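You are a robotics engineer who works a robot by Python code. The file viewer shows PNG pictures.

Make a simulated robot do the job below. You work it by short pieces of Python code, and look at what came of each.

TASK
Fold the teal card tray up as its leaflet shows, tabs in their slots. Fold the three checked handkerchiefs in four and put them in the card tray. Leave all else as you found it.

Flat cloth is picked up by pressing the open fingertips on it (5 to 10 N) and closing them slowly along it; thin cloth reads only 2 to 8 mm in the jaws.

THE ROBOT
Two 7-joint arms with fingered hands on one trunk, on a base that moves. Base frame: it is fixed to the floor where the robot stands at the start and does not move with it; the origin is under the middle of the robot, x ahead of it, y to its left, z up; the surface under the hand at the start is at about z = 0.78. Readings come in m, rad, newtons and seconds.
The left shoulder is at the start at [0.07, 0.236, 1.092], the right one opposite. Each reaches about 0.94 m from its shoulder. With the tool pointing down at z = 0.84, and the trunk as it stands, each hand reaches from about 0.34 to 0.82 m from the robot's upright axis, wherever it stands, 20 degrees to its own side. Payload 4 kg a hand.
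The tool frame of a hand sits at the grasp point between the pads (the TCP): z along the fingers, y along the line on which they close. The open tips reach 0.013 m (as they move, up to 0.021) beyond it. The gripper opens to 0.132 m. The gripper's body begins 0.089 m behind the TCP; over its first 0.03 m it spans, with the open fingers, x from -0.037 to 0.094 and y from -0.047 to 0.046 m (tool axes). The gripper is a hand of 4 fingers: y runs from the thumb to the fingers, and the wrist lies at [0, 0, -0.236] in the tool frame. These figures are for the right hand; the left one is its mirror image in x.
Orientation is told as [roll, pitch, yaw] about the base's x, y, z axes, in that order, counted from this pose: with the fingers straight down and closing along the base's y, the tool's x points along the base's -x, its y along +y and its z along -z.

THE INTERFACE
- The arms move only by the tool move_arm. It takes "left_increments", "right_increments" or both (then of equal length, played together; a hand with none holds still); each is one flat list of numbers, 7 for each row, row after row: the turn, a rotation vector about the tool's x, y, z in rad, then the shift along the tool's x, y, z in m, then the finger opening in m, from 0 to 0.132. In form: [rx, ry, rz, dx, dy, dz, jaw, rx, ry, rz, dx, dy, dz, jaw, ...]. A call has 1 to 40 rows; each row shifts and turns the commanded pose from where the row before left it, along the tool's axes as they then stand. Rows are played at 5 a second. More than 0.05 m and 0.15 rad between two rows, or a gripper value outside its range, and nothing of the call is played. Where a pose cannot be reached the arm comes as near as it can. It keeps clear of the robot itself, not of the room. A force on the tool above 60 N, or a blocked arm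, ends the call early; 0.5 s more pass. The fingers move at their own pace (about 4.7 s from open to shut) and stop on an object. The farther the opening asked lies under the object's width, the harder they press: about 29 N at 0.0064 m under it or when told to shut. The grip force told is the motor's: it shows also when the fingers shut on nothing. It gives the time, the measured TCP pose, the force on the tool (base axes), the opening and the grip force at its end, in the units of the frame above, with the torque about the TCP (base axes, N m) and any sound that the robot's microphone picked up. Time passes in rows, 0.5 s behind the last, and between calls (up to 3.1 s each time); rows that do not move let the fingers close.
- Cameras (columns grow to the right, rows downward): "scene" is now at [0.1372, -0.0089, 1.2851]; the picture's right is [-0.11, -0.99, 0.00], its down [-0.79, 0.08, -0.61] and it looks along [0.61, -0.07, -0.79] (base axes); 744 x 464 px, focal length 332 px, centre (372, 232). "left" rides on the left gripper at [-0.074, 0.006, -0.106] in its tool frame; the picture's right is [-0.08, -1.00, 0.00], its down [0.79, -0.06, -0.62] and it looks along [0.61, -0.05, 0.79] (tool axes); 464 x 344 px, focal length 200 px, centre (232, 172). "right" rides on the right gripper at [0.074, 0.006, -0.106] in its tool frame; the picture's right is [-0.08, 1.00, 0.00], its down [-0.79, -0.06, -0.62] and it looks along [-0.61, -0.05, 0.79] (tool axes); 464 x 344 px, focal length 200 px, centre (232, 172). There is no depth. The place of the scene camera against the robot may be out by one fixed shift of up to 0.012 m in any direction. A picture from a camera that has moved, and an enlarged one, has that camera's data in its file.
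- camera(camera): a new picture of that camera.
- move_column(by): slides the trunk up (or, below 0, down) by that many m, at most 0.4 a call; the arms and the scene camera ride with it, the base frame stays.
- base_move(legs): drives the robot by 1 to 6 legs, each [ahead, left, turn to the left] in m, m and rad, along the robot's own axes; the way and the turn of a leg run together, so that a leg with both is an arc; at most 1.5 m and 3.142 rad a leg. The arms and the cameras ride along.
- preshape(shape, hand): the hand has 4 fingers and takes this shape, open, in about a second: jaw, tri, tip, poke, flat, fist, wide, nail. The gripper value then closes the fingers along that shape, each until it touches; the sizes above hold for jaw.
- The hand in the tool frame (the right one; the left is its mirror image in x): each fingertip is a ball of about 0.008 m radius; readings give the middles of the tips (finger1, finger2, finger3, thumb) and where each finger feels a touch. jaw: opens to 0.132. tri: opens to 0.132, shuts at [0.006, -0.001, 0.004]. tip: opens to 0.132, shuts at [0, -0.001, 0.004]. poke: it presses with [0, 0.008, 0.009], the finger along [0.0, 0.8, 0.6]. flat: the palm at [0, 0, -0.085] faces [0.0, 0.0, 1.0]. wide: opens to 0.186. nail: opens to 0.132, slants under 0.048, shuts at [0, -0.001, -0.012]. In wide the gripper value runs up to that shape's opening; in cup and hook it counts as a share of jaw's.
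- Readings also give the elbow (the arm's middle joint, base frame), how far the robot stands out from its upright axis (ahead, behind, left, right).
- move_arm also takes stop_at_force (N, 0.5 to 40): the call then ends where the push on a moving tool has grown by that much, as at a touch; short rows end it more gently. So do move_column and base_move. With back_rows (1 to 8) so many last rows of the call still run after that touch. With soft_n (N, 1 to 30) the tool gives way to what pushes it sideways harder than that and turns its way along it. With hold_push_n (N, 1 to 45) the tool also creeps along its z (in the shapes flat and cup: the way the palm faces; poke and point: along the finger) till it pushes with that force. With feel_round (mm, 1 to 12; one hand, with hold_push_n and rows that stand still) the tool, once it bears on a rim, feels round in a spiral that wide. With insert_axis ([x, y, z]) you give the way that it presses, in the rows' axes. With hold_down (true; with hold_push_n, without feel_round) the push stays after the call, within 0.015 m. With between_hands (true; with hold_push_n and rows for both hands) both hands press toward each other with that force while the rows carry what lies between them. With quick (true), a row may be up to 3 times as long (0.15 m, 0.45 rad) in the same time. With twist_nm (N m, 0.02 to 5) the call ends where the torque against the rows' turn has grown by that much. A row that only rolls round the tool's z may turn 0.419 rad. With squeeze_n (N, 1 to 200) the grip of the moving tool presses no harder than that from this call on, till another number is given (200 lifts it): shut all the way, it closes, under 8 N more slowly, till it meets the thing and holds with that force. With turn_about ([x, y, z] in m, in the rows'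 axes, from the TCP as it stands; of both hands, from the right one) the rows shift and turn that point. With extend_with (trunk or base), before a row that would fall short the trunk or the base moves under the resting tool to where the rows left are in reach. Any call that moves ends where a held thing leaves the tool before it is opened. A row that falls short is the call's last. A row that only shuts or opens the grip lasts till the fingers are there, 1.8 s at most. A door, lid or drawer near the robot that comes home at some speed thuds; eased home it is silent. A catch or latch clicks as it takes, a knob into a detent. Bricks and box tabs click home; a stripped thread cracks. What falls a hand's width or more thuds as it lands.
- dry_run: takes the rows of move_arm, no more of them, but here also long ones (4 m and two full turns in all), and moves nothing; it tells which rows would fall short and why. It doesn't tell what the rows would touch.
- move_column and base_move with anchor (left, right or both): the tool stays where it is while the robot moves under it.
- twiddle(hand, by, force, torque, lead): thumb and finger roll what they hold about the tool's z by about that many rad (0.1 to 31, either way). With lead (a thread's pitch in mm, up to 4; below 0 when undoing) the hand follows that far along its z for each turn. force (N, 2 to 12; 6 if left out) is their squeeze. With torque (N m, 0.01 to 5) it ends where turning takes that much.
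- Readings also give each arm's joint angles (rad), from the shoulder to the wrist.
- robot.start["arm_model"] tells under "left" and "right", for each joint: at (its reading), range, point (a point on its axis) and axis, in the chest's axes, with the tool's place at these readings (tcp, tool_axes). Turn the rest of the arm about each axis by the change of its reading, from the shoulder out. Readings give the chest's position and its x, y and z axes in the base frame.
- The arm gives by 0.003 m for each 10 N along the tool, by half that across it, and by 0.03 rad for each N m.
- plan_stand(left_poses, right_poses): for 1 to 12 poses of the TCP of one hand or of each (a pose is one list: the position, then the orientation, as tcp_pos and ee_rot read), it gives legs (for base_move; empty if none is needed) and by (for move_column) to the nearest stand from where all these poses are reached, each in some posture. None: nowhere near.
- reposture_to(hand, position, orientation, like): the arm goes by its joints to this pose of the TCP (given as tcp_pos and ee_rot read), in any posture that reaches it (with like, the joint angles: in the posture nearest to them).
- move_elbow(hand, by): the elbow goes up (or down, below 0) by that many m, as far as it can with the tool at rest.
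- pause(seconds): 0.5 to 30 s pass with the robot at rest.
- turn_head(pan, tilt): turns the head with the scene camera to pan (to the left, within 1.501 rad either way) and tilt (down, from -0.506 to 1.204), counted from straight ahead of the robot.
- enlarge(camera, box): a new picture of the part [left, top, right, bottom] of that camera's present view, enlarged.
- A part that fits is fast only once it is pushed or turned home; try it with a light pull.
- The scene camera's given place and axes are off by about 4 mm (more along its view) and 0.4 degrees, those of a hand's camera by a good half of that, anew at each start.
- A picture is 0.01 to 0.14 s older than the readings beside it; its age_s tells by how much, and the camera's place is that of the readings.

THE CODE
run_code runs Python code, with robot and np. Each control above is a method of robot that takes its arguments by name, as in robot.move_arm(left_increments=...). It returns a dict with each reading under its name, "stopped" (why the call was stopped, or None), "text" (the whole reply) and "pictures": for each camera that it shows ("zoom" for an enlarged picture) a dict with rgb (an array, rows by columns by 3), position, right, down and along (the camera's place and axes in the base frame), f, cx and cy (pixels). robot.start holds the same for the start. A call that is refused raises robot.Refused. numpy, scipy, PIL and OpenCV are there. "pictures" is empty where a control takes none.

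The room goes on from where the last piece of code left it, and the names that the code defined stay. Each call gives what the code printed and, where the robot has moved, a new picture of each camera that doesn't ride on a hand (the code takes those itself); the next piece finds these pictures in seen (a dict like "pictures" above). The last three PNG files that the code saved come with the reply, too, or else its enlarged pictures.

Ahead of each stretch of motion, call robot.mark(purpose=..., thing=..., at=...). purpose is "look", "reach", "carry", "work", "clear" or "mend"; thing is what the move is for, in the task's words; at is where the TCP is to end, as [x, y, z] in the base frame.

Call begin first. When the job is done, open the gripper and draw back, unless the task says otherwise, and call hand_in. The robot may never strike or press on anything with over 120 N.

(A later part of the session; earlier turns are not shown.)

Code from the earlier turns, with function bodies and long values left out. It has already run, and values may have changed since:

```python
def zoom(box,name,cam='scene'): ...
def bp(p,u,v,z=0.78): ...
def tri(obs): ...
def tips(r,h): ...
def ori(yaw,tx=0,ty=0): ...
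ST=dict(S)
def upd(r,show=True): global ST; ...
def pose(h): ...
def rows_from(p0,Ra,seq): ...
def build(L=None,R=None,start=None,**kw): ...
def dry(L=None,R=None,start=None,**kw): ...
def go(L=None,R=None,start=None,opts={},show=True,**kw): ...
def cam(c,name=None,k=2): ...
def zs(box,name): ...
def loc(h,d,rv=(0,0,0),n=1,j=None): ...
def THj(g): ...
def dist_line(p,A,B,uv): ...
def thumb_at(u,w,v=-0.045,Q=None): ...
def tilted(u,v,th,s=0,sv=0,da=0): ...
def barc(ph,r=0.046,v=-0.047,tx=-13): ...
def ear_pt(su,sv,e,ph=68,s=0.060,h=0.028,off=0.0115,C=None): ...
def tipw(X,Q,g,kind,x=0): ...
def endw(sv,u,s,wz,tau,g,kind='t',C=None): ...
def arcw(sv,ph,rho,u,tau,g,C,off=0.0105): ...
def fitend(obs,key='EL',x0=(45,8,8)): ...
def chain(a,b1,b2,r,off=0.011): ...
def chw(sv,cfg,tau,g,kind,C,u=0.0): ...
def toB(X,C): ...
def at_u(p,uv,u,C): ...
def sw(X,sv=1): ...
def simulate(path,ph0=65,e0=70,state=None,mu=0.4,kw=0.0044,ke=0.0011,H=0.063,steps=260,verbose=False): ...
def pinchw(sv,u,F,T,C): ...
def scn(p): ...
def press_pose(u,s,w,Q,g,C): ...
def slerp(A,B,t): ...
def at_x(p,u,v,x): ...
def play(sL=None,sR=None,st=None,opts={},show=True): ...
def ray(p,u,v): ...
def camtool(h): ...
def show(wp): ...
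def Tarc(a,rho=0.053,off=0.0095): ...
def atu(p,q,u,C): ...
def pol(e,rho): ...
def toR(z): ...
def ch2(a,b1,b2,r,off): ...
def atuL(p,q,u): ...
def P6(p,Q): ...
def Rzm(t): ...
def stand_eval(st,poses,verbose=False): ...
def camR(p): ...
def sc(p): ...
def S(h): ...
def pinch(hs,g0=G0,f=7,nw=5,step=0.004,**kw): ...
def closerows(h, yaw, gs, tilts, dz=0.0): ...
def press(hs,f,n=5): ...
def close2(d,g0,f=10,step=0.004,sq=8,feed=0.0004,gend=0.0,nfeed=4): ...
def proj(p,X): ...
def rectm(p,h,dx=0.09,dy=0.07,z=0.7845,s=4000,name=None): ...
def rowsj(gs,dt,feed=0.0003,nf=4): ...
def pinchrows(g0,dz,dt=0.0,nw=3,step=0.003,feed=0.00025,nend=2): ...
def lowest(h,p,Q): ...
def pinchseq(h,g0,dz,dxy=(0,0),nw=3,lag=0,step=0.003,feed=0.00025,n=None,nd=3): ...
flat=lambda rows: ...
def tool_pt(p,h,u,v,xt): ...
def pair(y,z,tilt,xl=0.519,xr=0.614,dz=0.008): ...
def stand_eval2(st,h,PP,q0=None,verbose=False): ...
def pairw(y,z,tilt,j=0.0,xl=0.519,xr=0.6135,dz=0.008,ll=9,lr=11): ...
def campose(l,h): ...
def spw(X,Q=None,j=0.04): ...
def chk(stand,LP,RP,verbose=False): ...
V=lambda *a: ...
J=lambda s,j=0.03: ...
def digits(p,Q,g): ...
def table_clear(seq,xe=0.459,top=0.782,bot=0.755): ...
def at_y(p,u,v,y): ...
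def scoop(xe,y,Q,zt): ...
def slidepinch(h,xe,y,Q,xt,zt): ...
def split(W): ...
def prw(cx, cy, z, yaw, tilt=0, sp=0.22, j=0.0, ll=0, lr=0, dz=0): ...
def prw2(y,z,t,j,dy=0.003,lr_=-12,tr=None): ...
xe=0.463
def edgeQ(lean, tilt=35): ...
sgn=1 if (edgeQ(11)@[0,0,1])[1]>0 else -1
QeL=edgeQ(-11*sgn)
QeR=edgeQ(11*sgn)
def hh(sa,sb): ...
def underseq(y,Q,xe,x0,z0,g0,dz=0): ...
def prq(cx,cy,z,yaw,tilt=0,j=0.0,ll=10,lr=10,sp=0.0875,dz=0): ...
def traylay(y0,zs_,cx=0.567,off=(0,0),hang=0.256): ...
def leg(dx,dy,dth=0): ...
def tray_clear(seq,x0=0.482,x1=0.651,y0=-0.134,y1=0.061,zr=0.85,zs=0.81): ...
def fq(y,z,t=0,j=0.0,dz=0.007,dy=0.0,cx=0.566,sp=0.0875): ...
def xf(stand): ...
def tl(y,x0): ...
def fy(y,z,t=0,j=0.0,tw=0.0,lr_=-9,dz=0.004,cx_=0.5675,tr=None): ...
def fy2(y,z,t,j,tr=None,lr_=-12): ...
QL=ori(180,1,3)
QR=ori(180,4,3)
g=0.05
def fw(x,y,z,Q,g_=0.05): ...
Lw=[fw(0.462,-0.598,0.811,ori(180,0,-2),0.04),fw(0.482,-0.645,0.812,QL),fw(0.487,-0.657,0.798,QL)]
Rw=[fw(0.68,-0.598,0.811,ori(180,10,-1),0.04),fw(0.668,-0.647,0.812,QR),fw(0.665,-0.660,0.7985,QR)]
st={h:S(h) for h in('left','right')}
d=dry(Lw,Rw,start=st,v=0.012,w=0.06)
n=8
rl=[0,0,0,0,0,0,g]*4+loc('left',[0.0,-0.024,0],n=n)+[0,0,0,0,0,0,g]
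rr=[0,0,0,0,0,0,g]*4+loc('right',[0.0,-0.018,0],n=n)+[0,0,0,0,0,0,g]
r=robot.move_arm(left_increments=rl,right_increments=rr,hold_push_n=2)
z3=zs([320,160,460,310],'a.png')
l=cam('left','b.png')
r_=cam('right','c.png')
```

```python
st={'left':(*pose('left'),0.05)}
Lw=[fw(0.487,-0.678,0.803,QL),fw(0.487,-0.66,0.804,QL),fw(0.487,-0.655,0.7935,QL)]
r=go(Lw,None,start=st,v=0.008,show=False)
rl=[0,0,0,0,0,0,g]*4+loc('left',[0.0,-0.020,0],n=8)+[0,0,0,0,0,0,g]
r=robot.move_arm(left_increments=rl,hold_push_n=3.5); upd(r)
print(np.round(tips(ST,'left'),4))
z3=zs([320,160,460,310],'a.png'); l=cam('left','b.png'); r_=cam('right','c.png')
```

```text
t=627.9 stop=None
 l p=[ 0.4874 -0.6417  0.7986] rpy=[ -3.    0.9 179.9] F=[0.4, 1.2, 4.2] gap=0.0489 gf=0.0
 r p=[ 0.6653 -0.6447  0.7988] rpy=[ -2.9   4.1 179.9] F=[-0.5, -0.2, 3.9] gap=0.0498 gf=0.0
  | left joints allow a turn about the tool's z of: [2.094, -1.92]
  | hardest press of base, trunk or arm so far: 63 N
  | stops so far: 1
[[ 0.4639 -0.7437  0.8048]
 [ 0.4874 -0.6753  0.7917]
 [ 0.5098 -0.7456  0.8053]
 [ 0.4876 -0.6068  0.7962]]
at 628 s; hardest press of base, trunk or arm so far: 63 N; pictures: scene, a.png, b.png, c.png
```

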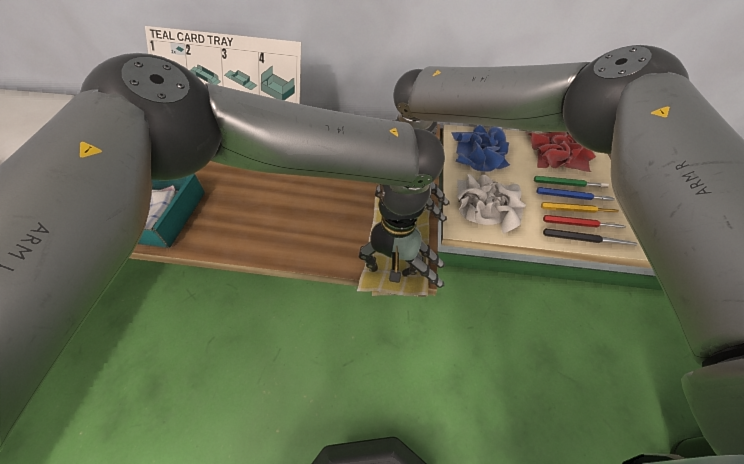

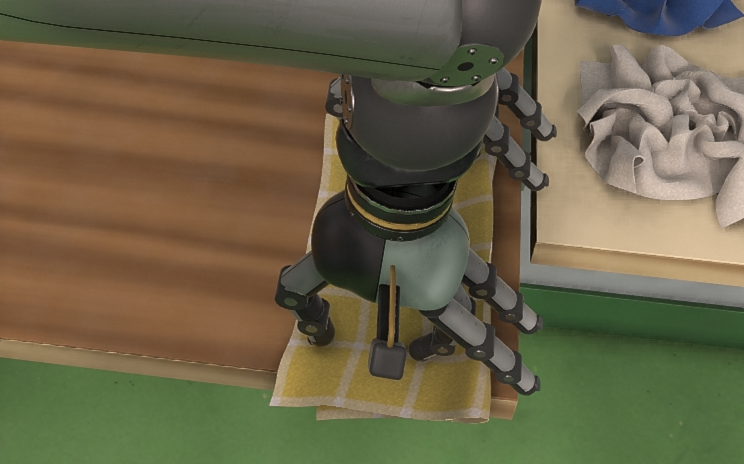

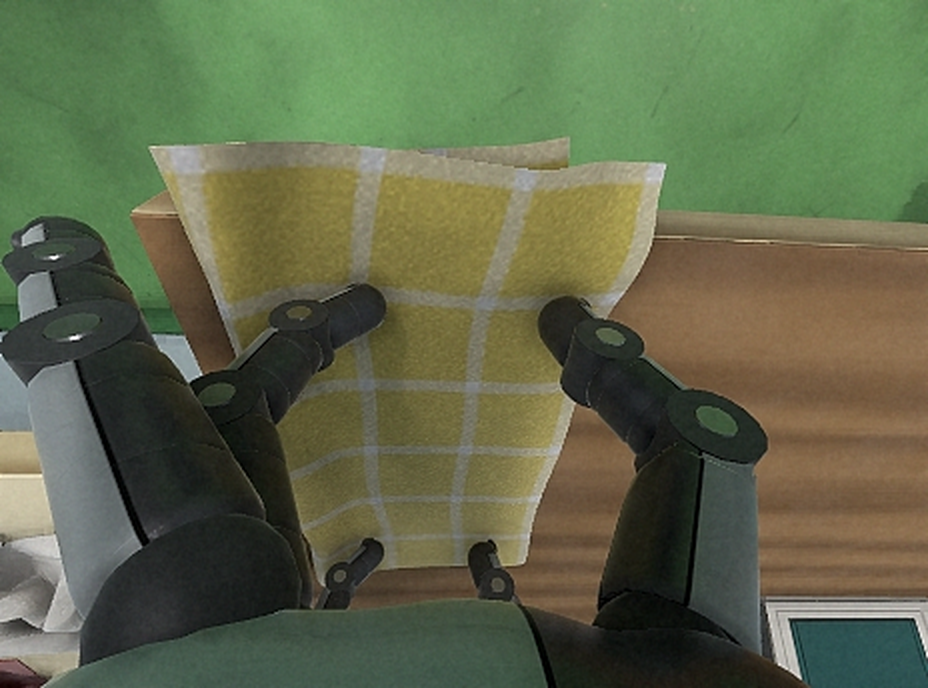

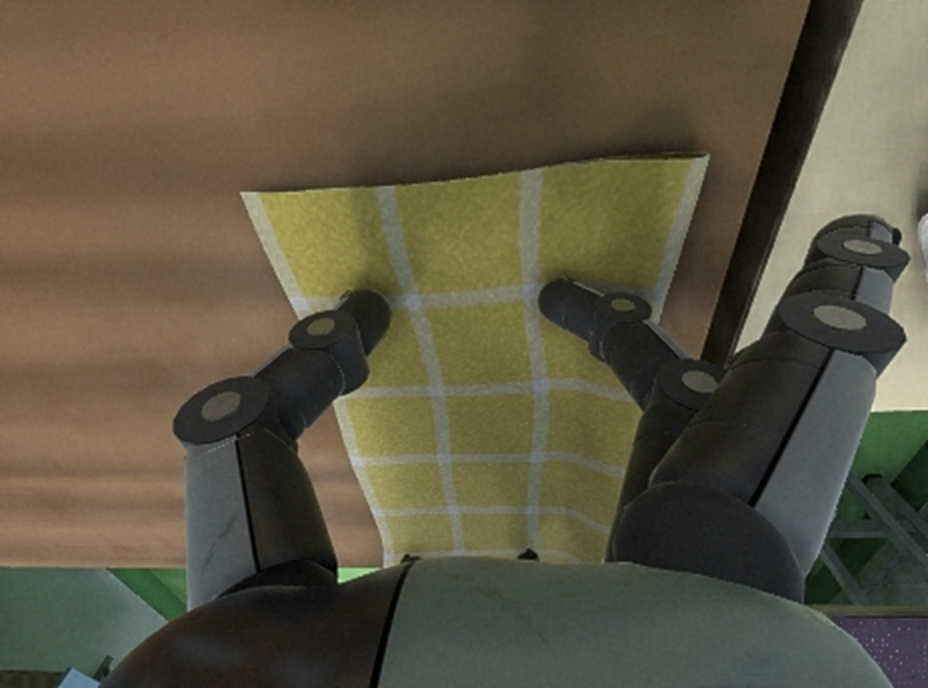

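```python
print('tri top',tri([(l,666,163),(z3,270,405)]),'low',tri([(l,569,138),(z3,316,420)]),'fold',tri([(l,149,146),(z3,489,421)]))
print('L top corner',bp(l,666,163,.786),'stripes',bp(l,528,170,.786),bp(l,373,149,.787),'low',bp(l,569,138,.7835),bp(l,569,138,.77),'fold',bp(l,149,146,.787))
print('scene',bp(z3,270,405,.786),bp(z3,316,420,.78),bp(z3,489,421,.787))
print('edge',bp(l,750,241,.7815),bp(l,140,217,.7815))
print('far',bp(r_,240,193,.786),bp(r_,711,154,.788))
z1=zoom([180,55,350,135],'a.png','left'); z4=zs([345,275,445,310],'b.png')
```

```text
tri top (array([ 0.4448, -0.5761,  0.7641]), [np.float64(0.0003660118461518932), np.float64(0.00036601184615171284)]) low (array([ 0.4406, -0.6089,  0.7593]), [np.float64(0.0008928776034294651), np.float64(0.0008928776034295735)]) fold (array([ 0.4404, -0.7208,  0.7952]), [np.float64(0.0009513299967783699), np.float64(0.0009513299967782995)])
L top corner [ 0.4394 -0.5887  0.786 ] stripes [ 0.4436 -0.6276  0.786 ] [ 0.4406 -0.67    0.787 ] low [ 0.4353 -0.6172  0.7835] [ 0.4379 -0.613   0.77  ] fold [ 0.4435 -0.7266  0.787 ]
scene [ 0.4339 -0.5787  0.786 ] [ 0.4308 -0.6098  0.78  ] [ 0.4438 -0.7213  0.787 ]
edge [ 0.4628 -0.5472  0.7815] [ 0.4651 -0.7404  0.7815]
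far [ 0.7057 -0.5778  0.786 ] [ 0.708  -0.7144  0.788 ]
at 628 s; hardest press of base, trunk or arm so far: 63 N; pictures: a.png, b.png
```

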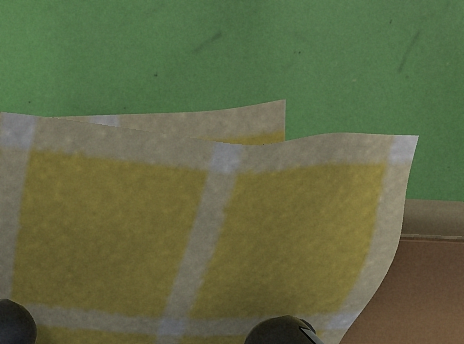

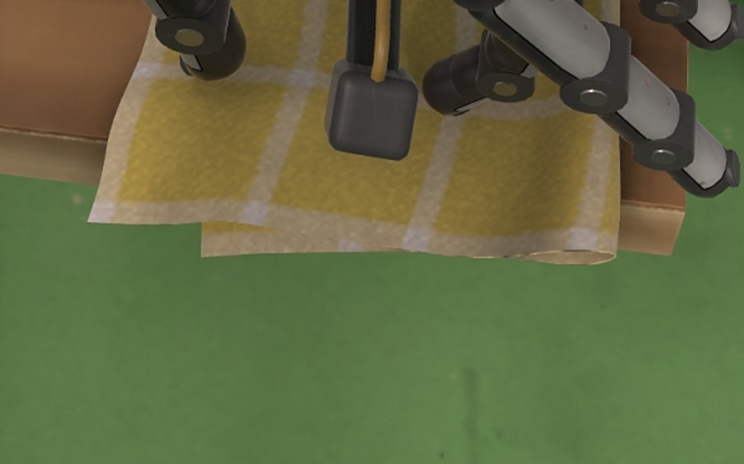

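```python
rl=loc('left',[0.001,0.011,0],n=5)+[0,0,0,0,0,0,g]
r=robot.move_arm(left_increments=rl,hold_push_n=3.5); upd(r)
z3=zs([320,160,460,310],'a.png'); l=cam('left','b.png')
st={h:(*pose(h),0.05) for h in('left','right')}
g=0.05; yL,yR=-0.609,-0.694
a0=(st['left'][0]+[0,0,0.022],st['left'][1],g); b0=(st['right'][0]+[0,0,0.022],st['right'][1],g)
a1,b1=prw(0.555,-0.645,0.858,156,5,sp=0.175,j=g,ll=3,lr=-1)
a2,b2=prw(0.495,-0.65,0.866,122,15,sp=0.145,j=g,ll=6,lr=5)
Lw=[a0,a1,a2,tipw([xe-0.047,yL,0.812],edgeQ(-11*sgn,31),g,'f'),tipw([xe-0.047,yL,0.764],QeL,g,'f')]
Rw=[b0,b1,b2,tipw([xe-0.047,yR,0.812],edgeQ(11*sgn,31),g,'f'),tipw([xe-0.047,yR,0.764],QeR,g,'f')]
d=dry(Lw,Rw,start=st,v=0.022,w=0.11)
_,sq=build(Lw,Rw,st,v=0.022,w=0.11)
print(table_clear(sq['left'][2:],xe=0.435,top=0.79,bot=0.76),table_clear(sq['right'][2:],xe=0.435,top=0.79,bot=0.78)); print(hh(sq['left'],sq['right']))
# right spare fingers against the grey cloth next door
print([np.round(min((digits(*s)[k] for k in('s1','s3')),key=lambda X:X[1]),3).tolist() for s in sq['right'][:9]])
```

```text
t=629.5 stop=None
 l p=[ 0.4881 -0.6314  0.7986] rpy=[ -3.1   0.9 179.9] F=[0.4, -0.8, 1.6] gap=0.0490 gf=0.1
 r p=[ 0.6654 -0.6448  0.799 ] rpy=[ -2.9   4.  179.9] F=[-0.8, 0.3, 2.7] gap=0.0494 gf=0.1
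  | left joints allow a turn about the tool's z of: [2.269, -1.92]
  | hardest press of base, trunk or arm so far: 63 N
  | stops so far: 1
21 rows: every row is in reach
left fingertips at the last pose, as now bent (base frame): [[0.353, -0.583, 0.733], [0.416, -0.609, 0.763], [0.347, -0.628, 0.74], [0.471, -0.609, 0.803]]
right fingertips at the last pose, as now bent (base frame): [[0.351, -0.72, 0.732], [0.416, -0.694, 0.762], [0.352, -0.674, 0.738], [0.47, -0.694, 0.801]]
[('t', (0.0027, 18)), ('f', (0.0085, 18)), ('td', (0.0206, 18)), ('fd', (0.027, 18))] [('t', (0.0027, 18)), ('f', (0.0088, 16)), ('td', (0.0206, 18)), ('fd', (0.0271, 17))]
[0.075 0.075 0.08  0.085 0.088 0.09  0.09  0.089 0.087 0.085 0.082 0.079
 0.071 0.059 0.045 0.034 0.026 0.024 0.024 0.024 0.024]
[[0.688, -0.748, 0.815], [0.687, -0.748, 0.83], [0.674, -0.754, 0.842], [0.656, -0.765, 0.851], [0.636, -0.776, 0.858], [0.615, -0.784, 0.861], [0.593, -0.788, 0.86], [0.568, -0.792, 0.859], [0.541, -0.794, 0.857]]
at 630 s; hardest press of base, trunk or arm so far: 63 N; pictures: scene, a.png, b.png
```

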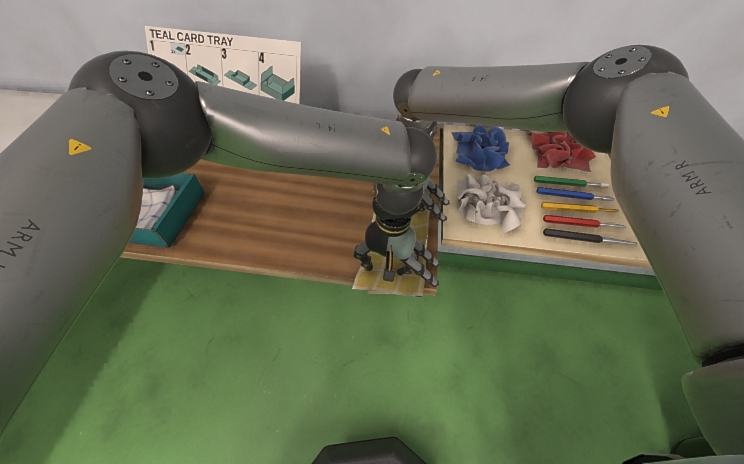

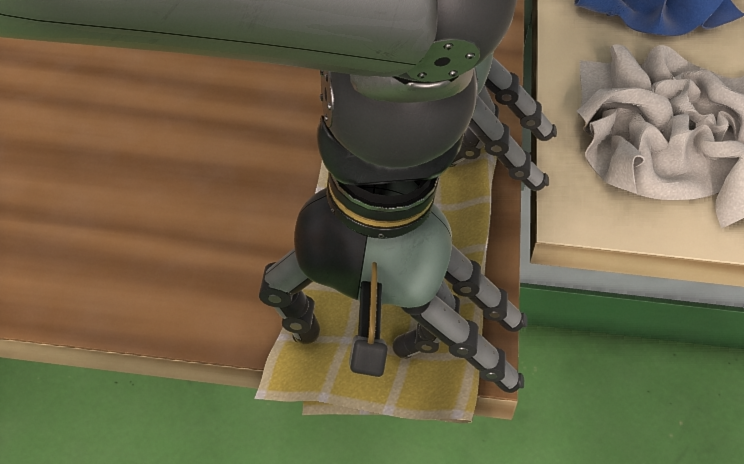

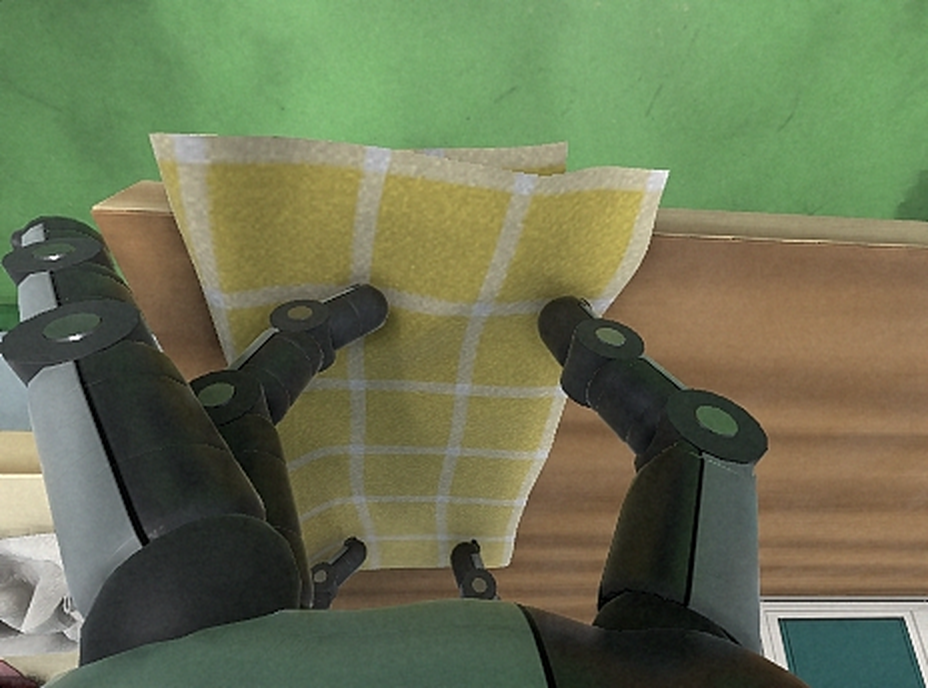

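```python
a0=(st['left'][0]+[0,0.002,0.025],st['left'][1],g); b0=(st['right'][0]+[0,0.005,0.025],st['right'][1],g)
a1,b1=prw(0.555,-0.628,0.862,156,3,sp=0.175,j=g,ll=3,lr=-1)
a2,b2=prw(0.495,-0.64,0.868,122,15,sp=0.145,j=g,ll=6,lr=5)
yL,yR=-0.612,-0.696
Lw=[a0,a1,a2,tipw([xe-0.047,yL,0.812],edgeQ(-11*sgn,31),g,'f'),tipw([xe-0.047,yL,0.764],QeL,g,'f')]
Rw=[b0,b1,b2,tipw([xe-0.047,yR,0.812],edgeQ(11*sgn,31),g,'f'),tipw([xe-0.047,yR,0.764],QeR,g,'f')]
d=dry(Lw,Rw,start=st,v=0.022,w=0.11)
assert 'every row' in d['text']
robot.mark(purpose='reach',thing='end of the half-folded yellow handkerchief',at=[float(v) for v in Lw[-1][0]])
r=go(Lw,Rw,start=st,v=0.022,w=0.11)
print(ST['left_joint angles'],ST['right_joint angles'])
l=cam('left','b.png'); r_=cam('right','c.png')
```

```text
21 rows: every row is in reach
left fingertips at the last pose, as now bent (base frame): [[0.353, -0.586, 0.733], [0.417, -0.612, 0.763], [0.347, -0.631, 0.74], [0.471, -0.612, 0.802]]
right fingertips at the last pose, as now bent (base frame): [[0.351, -0.722, 0.732], [0.416, -0.696, 0.762], [0.352, -0.676, 0.738], [0.47, -0.696, 0.801]]
t=634.2 stop=None
 l p=[ 0.441  -0.6103  0.7861] rpy=[-35.6   8.9  83.6] F=[0.4, -0.1, 0.6] gap=0.0493 gf=0.0
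 r p=[ 0.4402 -0.6971  0.785 ] rpy=[-35.8  -9.1  96.4] F=[-0.2, 0.2, -0.7] gap=0.0494 gf=0.1
  | left joints allow a turn about the tool's z of: [2.967, -6.283]
  | right joints allow a turn about the tool's z of: [2.793, -3.665]
  | hardest press of base, trunk or arm so far: 63 N
  | stops so far: 1
[1.684, 0.138, -2.231, 2.058, -0.663, -0.777, -0.208] [1.51, 0.529, -2.129, 2.316, -1.239, -1.07, 0.403]
at 634 s; hardest press of base, trunk or arm so far: 63 N; pictures: scene, b.png, c.png
```

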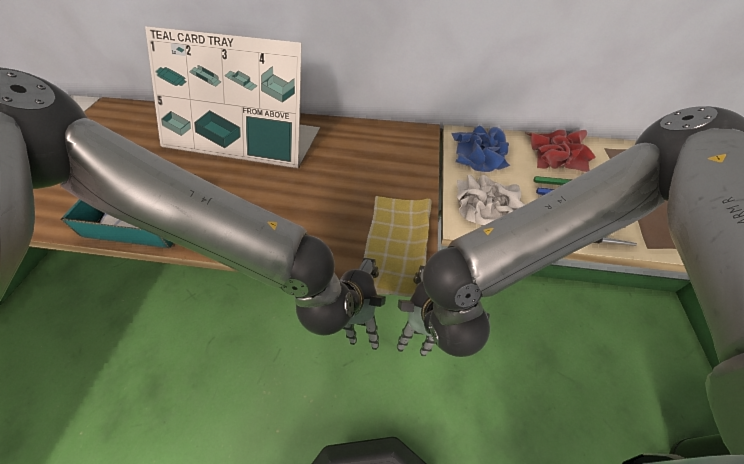

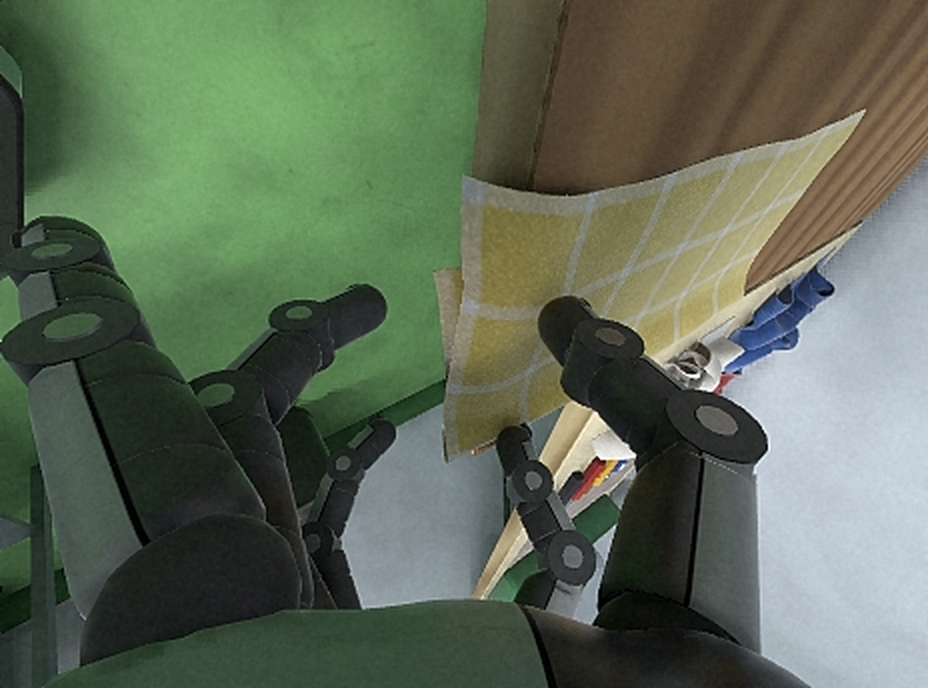

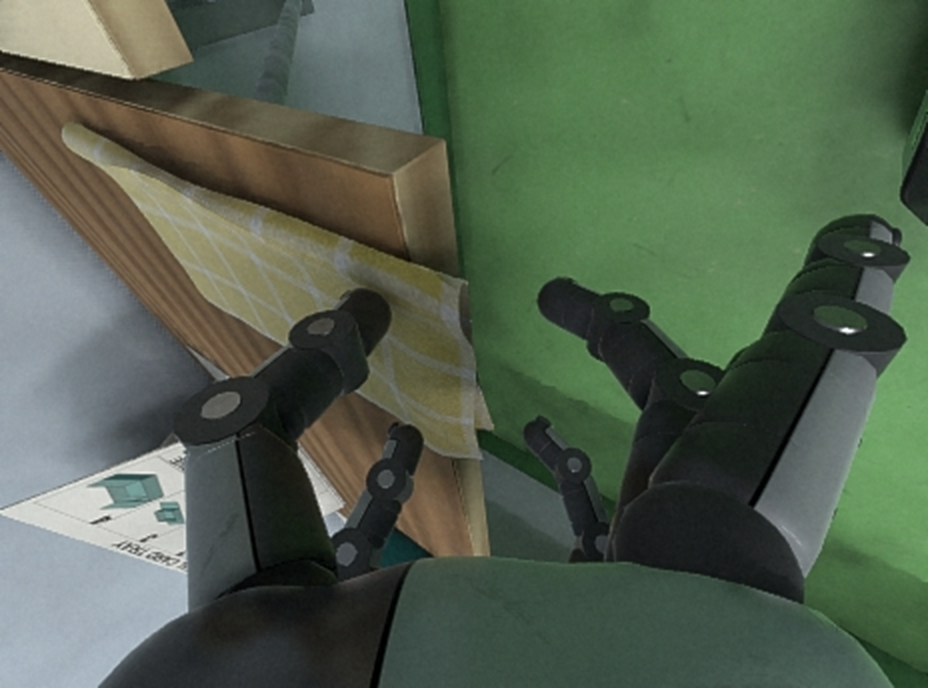

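```python
print('low corner',tri([(l,433,271),(r_,494,430)]),'\n top corner',tri([(l,464,175),(r_,482,459)]),'\n fold',tri([(l,446,462),(r_,466,281)]))
print('top stripes',tri([(l,460,310),(r_,474,422)]),tri([(l,444,400),(r_,477,377)]))
print('L edge top',bp(l,567,10,.7815),bp(l,531,185,.7815),'bot',bp(l,486,10,.7585),bp(l,473,170,.7585))
print('R edge top',bp(r_,394,176,.7825),bp(r_,410,255,.7825),'bot',bp(r_,445,140,.7595),bp(r_,458,270,.7595))
for h in('left','right'): print(h,np.round(tips(ST,h)[[1,3]],4))
z1=zoom([180,80,300,240],'a.png','left'); z2=zoom([180,120,290,245],'b.png','right')
```

```text
low corner (array([ 0.4399, -0.6017,  0.77  ]), [np.float64(0.0008838280487269507), np.float64(0.0008838280487268072)]) 
 top corner (array([ 0.4458, -0.5691,  0.775 ]), [np.float64(0.0009676821448754008), np.float64(0.0009676821448756191)]) 
 fold (array([ 0.4388, -0.7142,  0.785 ]), [np.float64(0.0005488449908341279), np.float64(0.0005488449908339989)])
top stripes (array([ 0.4463, -0.6158,  0.7778]), [np.float64(0.0008834983212510242), np.float64(0.0008834983212507759)]) (array([ 0.4394, -0.6622,  0.7811]), [np.float64(0.0007528559684955649), np.float64(0.0007528559684956565)])
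L edge top [ 0.4628 -0.5349  0.7815] [ 0.463  -0.5726  0.7815] bot [ 0.4596 -0.5389  0.7585] [ 0.4601 -0.5778  0.7585]
R edge top [ 0.4608 -0.7397  0.7825] [ 0.4614 -0.7137  0.7825] bot [ 0.4607 -0.7401  0.7595] [ 0.4614 -0.6913  0.7595]
left [[ 0.4173 -0.6113  0.7636]
 [ 0.4718 -0.6112  0.8027]]
right [[ 0.4159 -0.6964  0.7627]
 [ 0.4706 -0.6965  0.8017]]
at 634 s; hardest press of base, trunk or arm so far: 63 N; pictures: a.png, b.png
```

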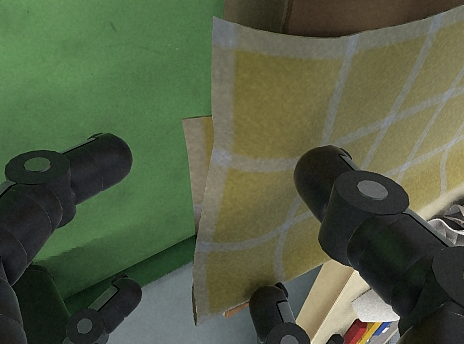

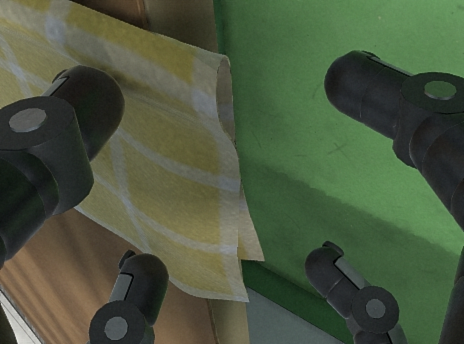

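```python
def underseq2(y,Q,xi,x0,zlow,zt):
    g1=(zt+0.002-zlow)/0.5736-0.017
    P=[(x0+0.002,0.760,min(g1,0.053)),(x0+0.006,zlow+0.001,g1),(xi-0.019,zlow,g1),(xi-0.012,zlow,g1),(xi-0.006,zlow,g1),(xi-0.001,zlow+0.002,g1-0.004)]
    for g_ in np.linspace(g1-0.0085,0.0035,11): P.append((xi,zt-0.5736*(g_+0.017),g_))
    P+=[(xi,zt-0.5736*0.017,0.0)]*4
    return [tipw([x,y,z],Q,g_,'f') for x,z,g_ in P]
st={h:S(h) for h in('left','right')}
sL=underseq2(-0.6135,QeL,0.4497,0.417,0.755,0.795); sR=underseq2(-0.6965,QeR,0.4485,0.416,0.759,0.801)
print([round(s[2],4) for s in sL],[round(s[2],4) for s in sR])
print(table_clear(sL,xe=0.4615,top=0.7815),table_clear(sR,xe=0.461)); print(hh(sL,sR))
d=robot.dry_run(left_increments=rows_from(*st['left'][:2],sL),right_increments=rows_from(*st['right'][:2],sR)); print(d['text'].split('\n')[0])
if 'every row' in d['text']:
    robot.mark(purpose='reach',thing='end of the half-folded yellow handkerchief',at=[float(v) for v in sL[-1][0]])
    r=play(sL,sR,st,opts=dict(squeeze_n=8))
    z1=zoom([185,70,285,250],'a.png','left'); z2=zoom([205,190,275,255],'b.png','right'); z3=zoom([195,125,275,205],'c.png','right')
```

```text
[0.053, 0.0562, 0.0562, 0.0562, 0.0562, 0.0522, np.float64(0.0477), np.float64(0.0433), np.float64(0.0389), np.float64(0.0345), np.float64(0.03), np.float64(0.0256), np.float64(0.0212), np.float64(0.0168), np.float64(0.0123), np.float64(0.0079), np.float64(0.0035), 0.0, 0.0, 0.0, 0.0] [0.053, 0.0597, 0.0597, 0.0597, 0.0597, 0.0557, np.float64(0.0512), np.float64(0.0464), np.float64(0.0417), np.float64(0.0369), np.float64(0.0321), np.float64(0.0274), np.float64(0.0226), np.float64(0.0178), np.float64(0.013), np.float64(0.0083), np.float64(0.0035), 0.0, 0.0, 0.0, 0.0]
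[('f', (0.0013, 6)), ('t', (0.0038, 6)), ('fd', (0.0199, 6)), ('td', (0.0218, 6))] [('f', (0.002, 6)), ('t', (0.0085, 0)), ('fd', (0.0204, 6)), ('td', (0.0262, 0))]
[0.022 0.023 0.023 0.023 0.023 0.023 0.023 0.023 0.023 0.023 0.023 0.023
 0.023 0.023 0.023 0.023 0.023 0.017 0.017 0.017 0.017]
every row is in reach
t=639.4 stop=None
 l p=[ 0.453  -0.6126  0.793 ] rpy=[-35.6   8.9  83.6] F=[0.9, -0.4, 0.7] gap=0.0000 gf=7.8
 r p=[ 0.4529 -0.6974  0.7998] rpy=[-35.2  -9.1  96.3] F=[0.1, 0.1, -0.8] gap=0.0072 gf=8.1
  | left joints allow a turn about the tool's z of: [2.967, -6.283]
  | right joints allow a turn about the tool's z of: [2.793, -3.491]
  | hardest press of base, trunk or arm so far: 63 N
  | stops so far: 1
at 639 s; hardest press of base, trunk or arm so far: 63 N; pictures: scene, a.png, b.png, c.png
```

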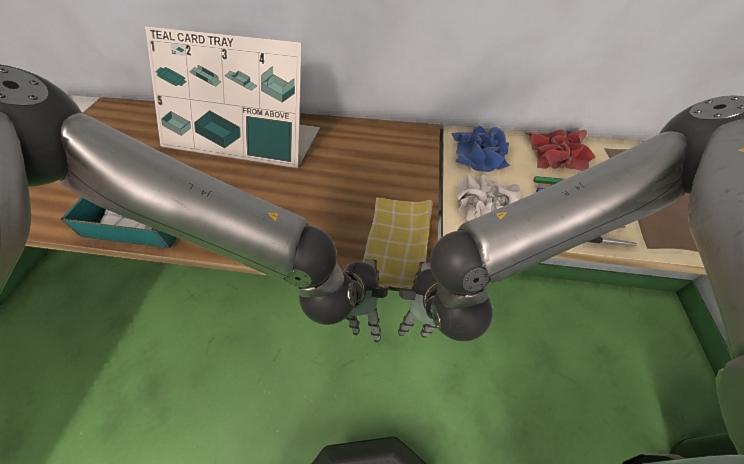

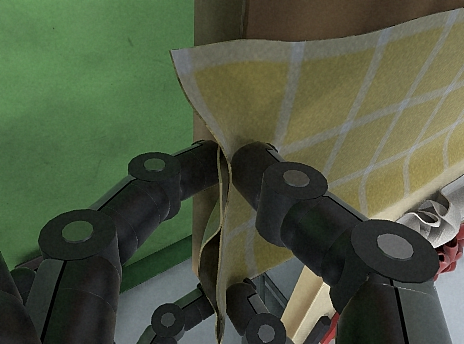

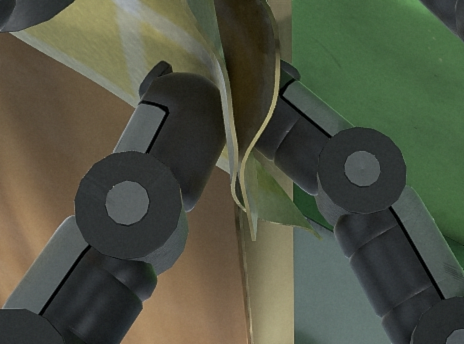

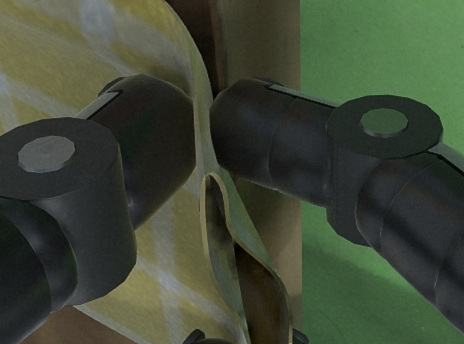

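```python
sp2=0.085
W=[prq(0.455,-0.655,0.835,90,28,ll=11,lr=11,sp=sp2),prq(0.475,-0.653,0.94,90,12,ll=10.5,lr=10.5,sp=sp2,dz=0.004),prq(0.497,-0.643,1.03,93,4,sp=sp2,dz=0.005),prq(0.50,-0.618,1.09,125,0,sp=sp2,dz=0.005),prq(0.496,-0.595,1.12,160,0,sp=sp2,dz=0.005),prq(0.493,-0.585,1.128,180,0,ll=11,lr=9,sp=sp2,dz=0.005)]
Lw,Rw=split(W); st={h:S(h) for h in('left','right')}
d=dry(Lw,Rw,start=st,v=0.02,w=0.09)
_,sq=build(Lw,Rw,st,v=0.02,w=0.09)
print([round(float(np.linalg.norm(a[0]-b[0])),3) for a,b in zip(sq['left'],sq['right'])]); print(hh(sq['left'],sq['right']).min())
if 'every row' in d['text']:
    robot.mark(purpose='carry',thing='yellow checked handkerchief to the tray',at=[float(v) for v in Lw[-1][0]])
    r=go(Lw,Rw,start=st,v=0.02,w=0.09)
    p=cam('scene','a.png'); l=cam('left','b.png'); r_=cam('right','c.png')
```

```text
32 rows: every row is in reach
left fingertips at the last pose, as now bent (base frame): [[0.426, -0.679, 1.133], [0.451, -0.591, 1.124], [0.471, -0.684, 1.146], [0.451, -0.574, 1.126]]
right fingertips at the last pose, as now bent (base frame): [[0.557, -0.671, 1.122], [0.534, -0.59, 1.122], [0.512, -0.672, 1.13], [0.534, -0.572, 1.122]]
[0.085, 0.085, 0.085, 0.085, 0.085, 0.085, 0.085, 0.085, 0.085, 0.085, 0.085, 0.084, 0.084, 0.084, 0.083, 0.084, 0.084, 0.084, 0.085, 0.084, 0.084, 0.084, 0.084, 0.084, 0.085, 0.085, 0.085, 0.085, 0.085, 0.085, 0.085, 0.085]
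0.016
t=647.0 stop=None
 l p=[ 0.45   -0.5837  1.131 ] rpy=[   0.2   10.9 -179.9] F=[0.0, -0.6, 0.5] gap=0.0000 gf=8.0
 r p=[ 0.5347 -0.5844  1.124 ] rpy=[  0.1  -8.9 179.9] F=[-0.5, 0.7, -0.6] gap=0.0052 gf=7.7
  | left joints allow a turn about the tool's z of: [4.887, -1.571]
  | right joints allow a turn about the tool's z of: [4.887, -1.571]
  | hardest press of base, trunk or arm so far: 63 N
  | stops so far: 1
at 647 s; hardest press of base, trunk or arm so far: 63 N; pictures: scene, a.png, b.png, c.png
```

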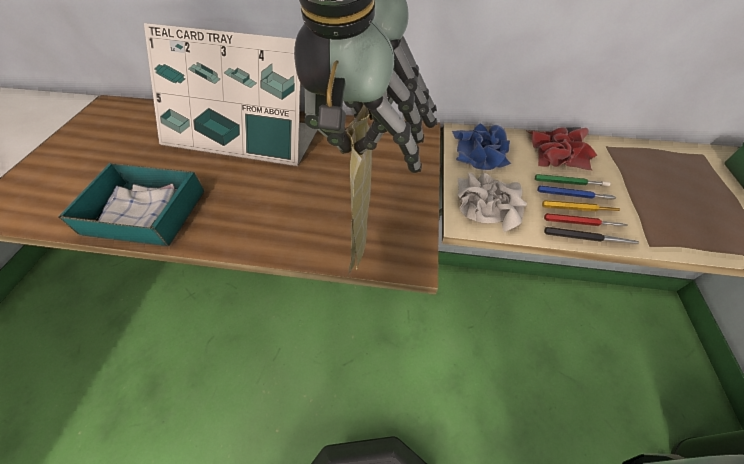

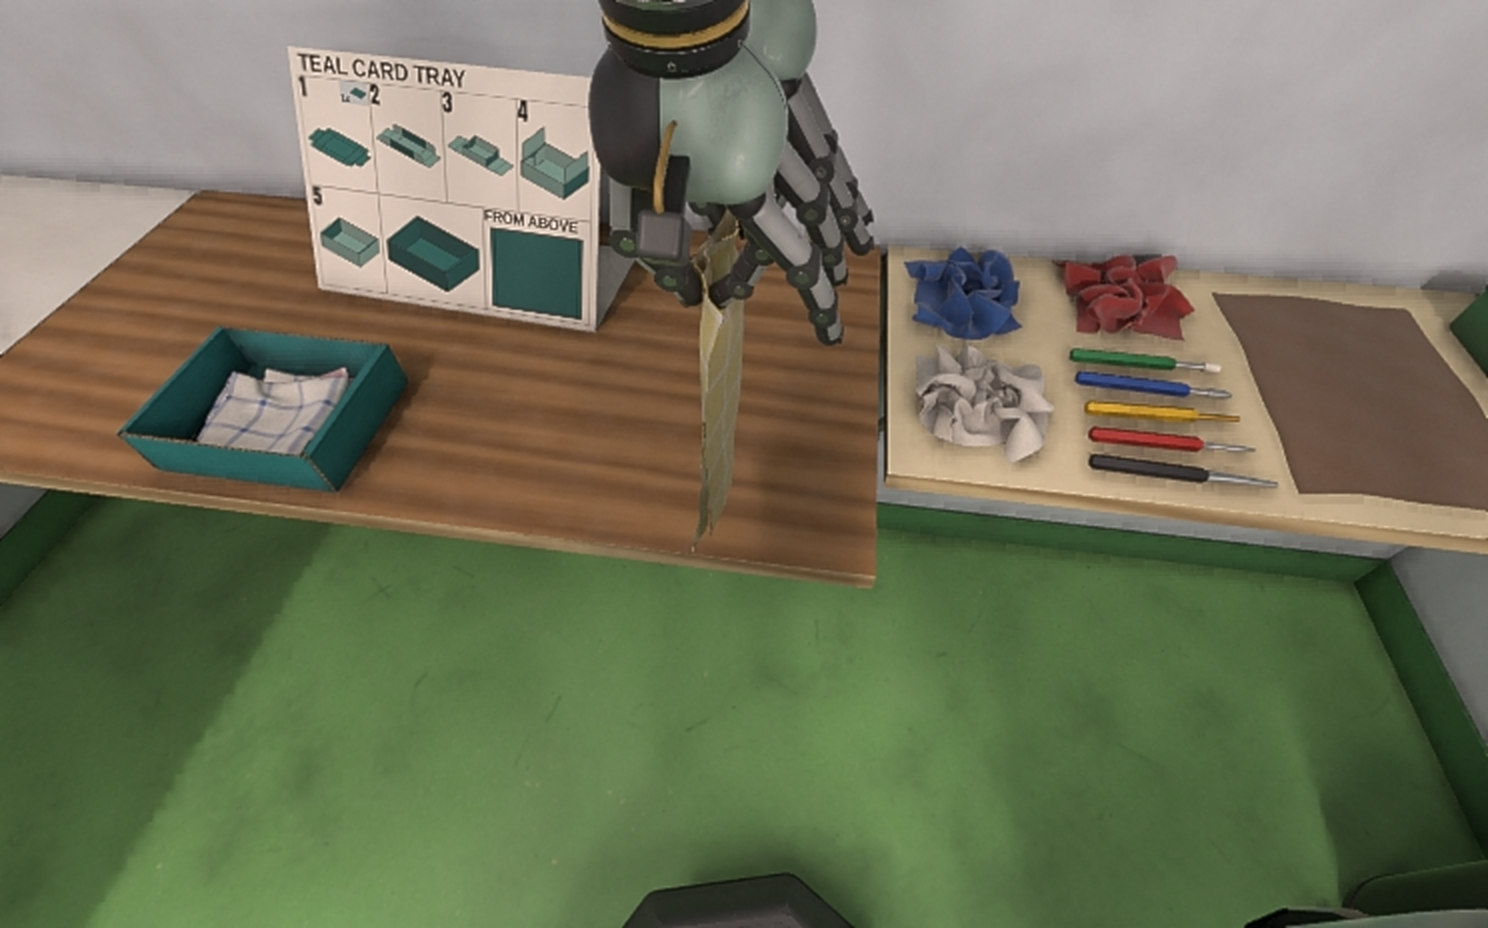

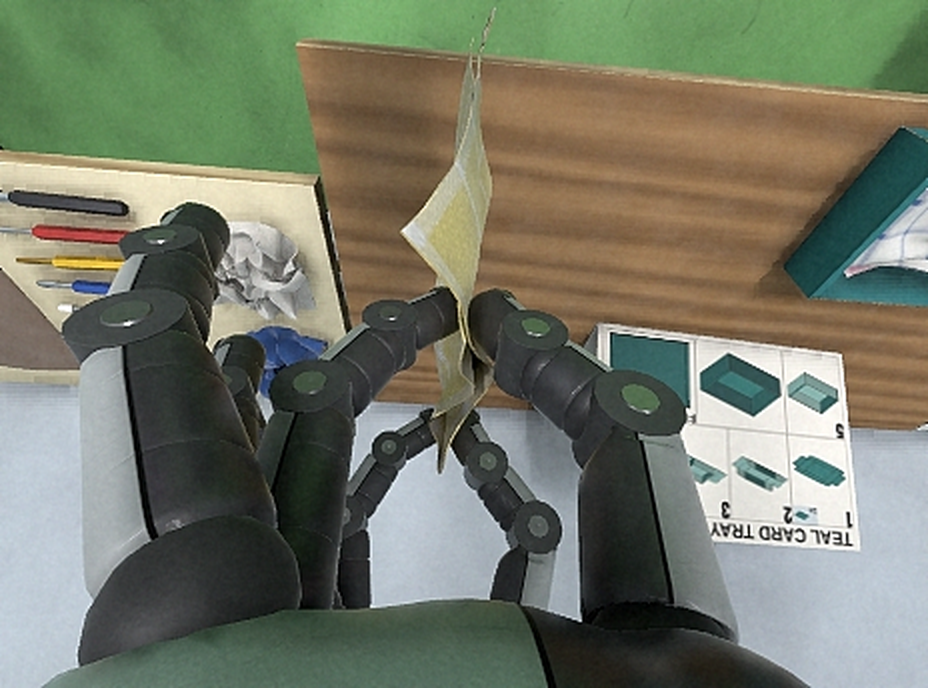

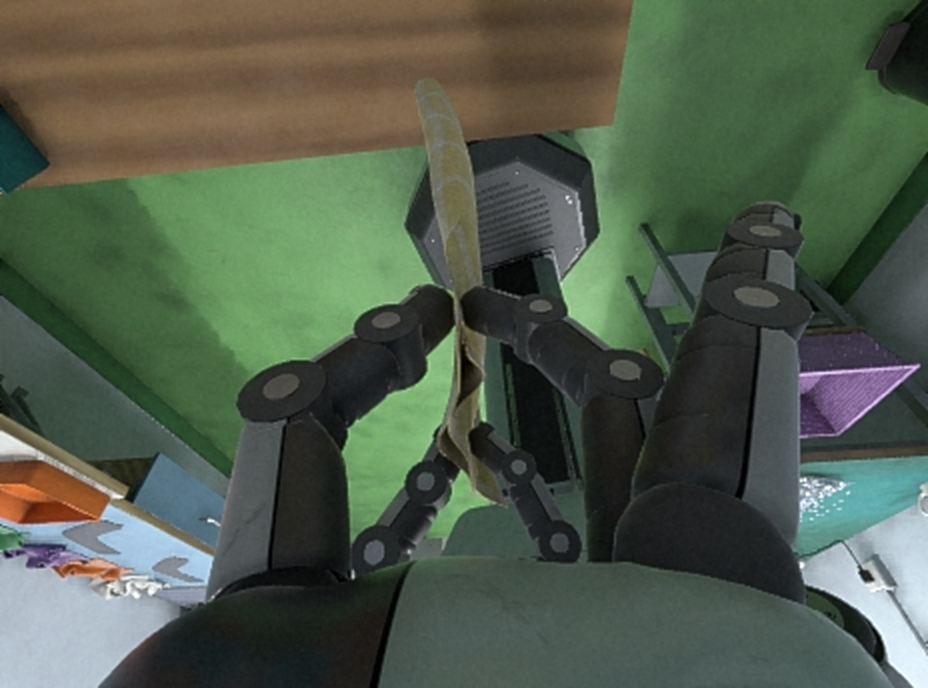

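```python
print('tail top-layer corner',tri([(p,693,551),(l,494,8)]),'lower',tri([(p,708,540),(l,472,38)]))
for z in(0.865,0.875): print(bp(r_,425,82,z),bp(l,494,8,z),bp(l,472,38,z))
print('top corner',tri([(l,400,232),(r_,506,505),(p,722,321)]))
lg=leg(0.078,0.590); print(lg)
robot.mark(purpose='carry',thing='yellow checked handkerchief to the tray',at=[0.528,0.006,1.131])
r=robot.base_move(legs=[lg]); upd(r)
print(ST['robot x, y, heading'],S('left')[0],S('right')[0])
p=cam('scene','a.png'); l=cam('left','b.png'); r_=cam('right','c.png')
```

```text
tail top-layer corner (array([ 0.4093, -0.5699,  0.881 ]), [np.float64(0.002595199578607054), np.float64(0.0025951995786070874)]) lower (array([ 0.4271, -0.5813,  0.8744]), [np.float64(0.004224927671131041), np.float64(0.004224927671130954)])
[ 0.5397 -0.5585  0.865 ] [ 0.4125 -0.5715  0.865 ] [ 0.4304 -0.5851  0.865 ]
[ 0.5421 -0.5594  0.875 ] [ 0.411  -0.5721  0.875 ] [ 0.4284 -0.5853  0.875 ]
top corner (array([ 0.4132, -0.5995,  1.1376]), [np.float64(0.003931621015400882), np.float64(0.0027502910696721025), np.float64(0.0012708491900781974)])
[0.22650571267053554, 0.5503445848989638, 0.0]
t=651.1 stop=None
 l p=[0.5289 0.0039 1.1308] rpy=[  0.4  11.  179.9] F=[0.6, -0.4, 1.0] gap=0.0000 gf=8.2
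 r p=[0.6135 0.0035 1.1241] rpy=[  0.2  -8.9 179.7] F=[-0.6, 0.7, -0.9] gap=0.0052 gf=8.3
  | hardest press of base, trunk or arm so far: 63 N
  | stops so far: 1
[0.0539, -0.0871, 0.26] [0.5289 0.0039 1.1308] [0.6135 0.0035 1.1241]
at 652 s; hardest press of base, trunk or arm so far: 63 N; pictures: scene, a.png, b.png, c.png
```

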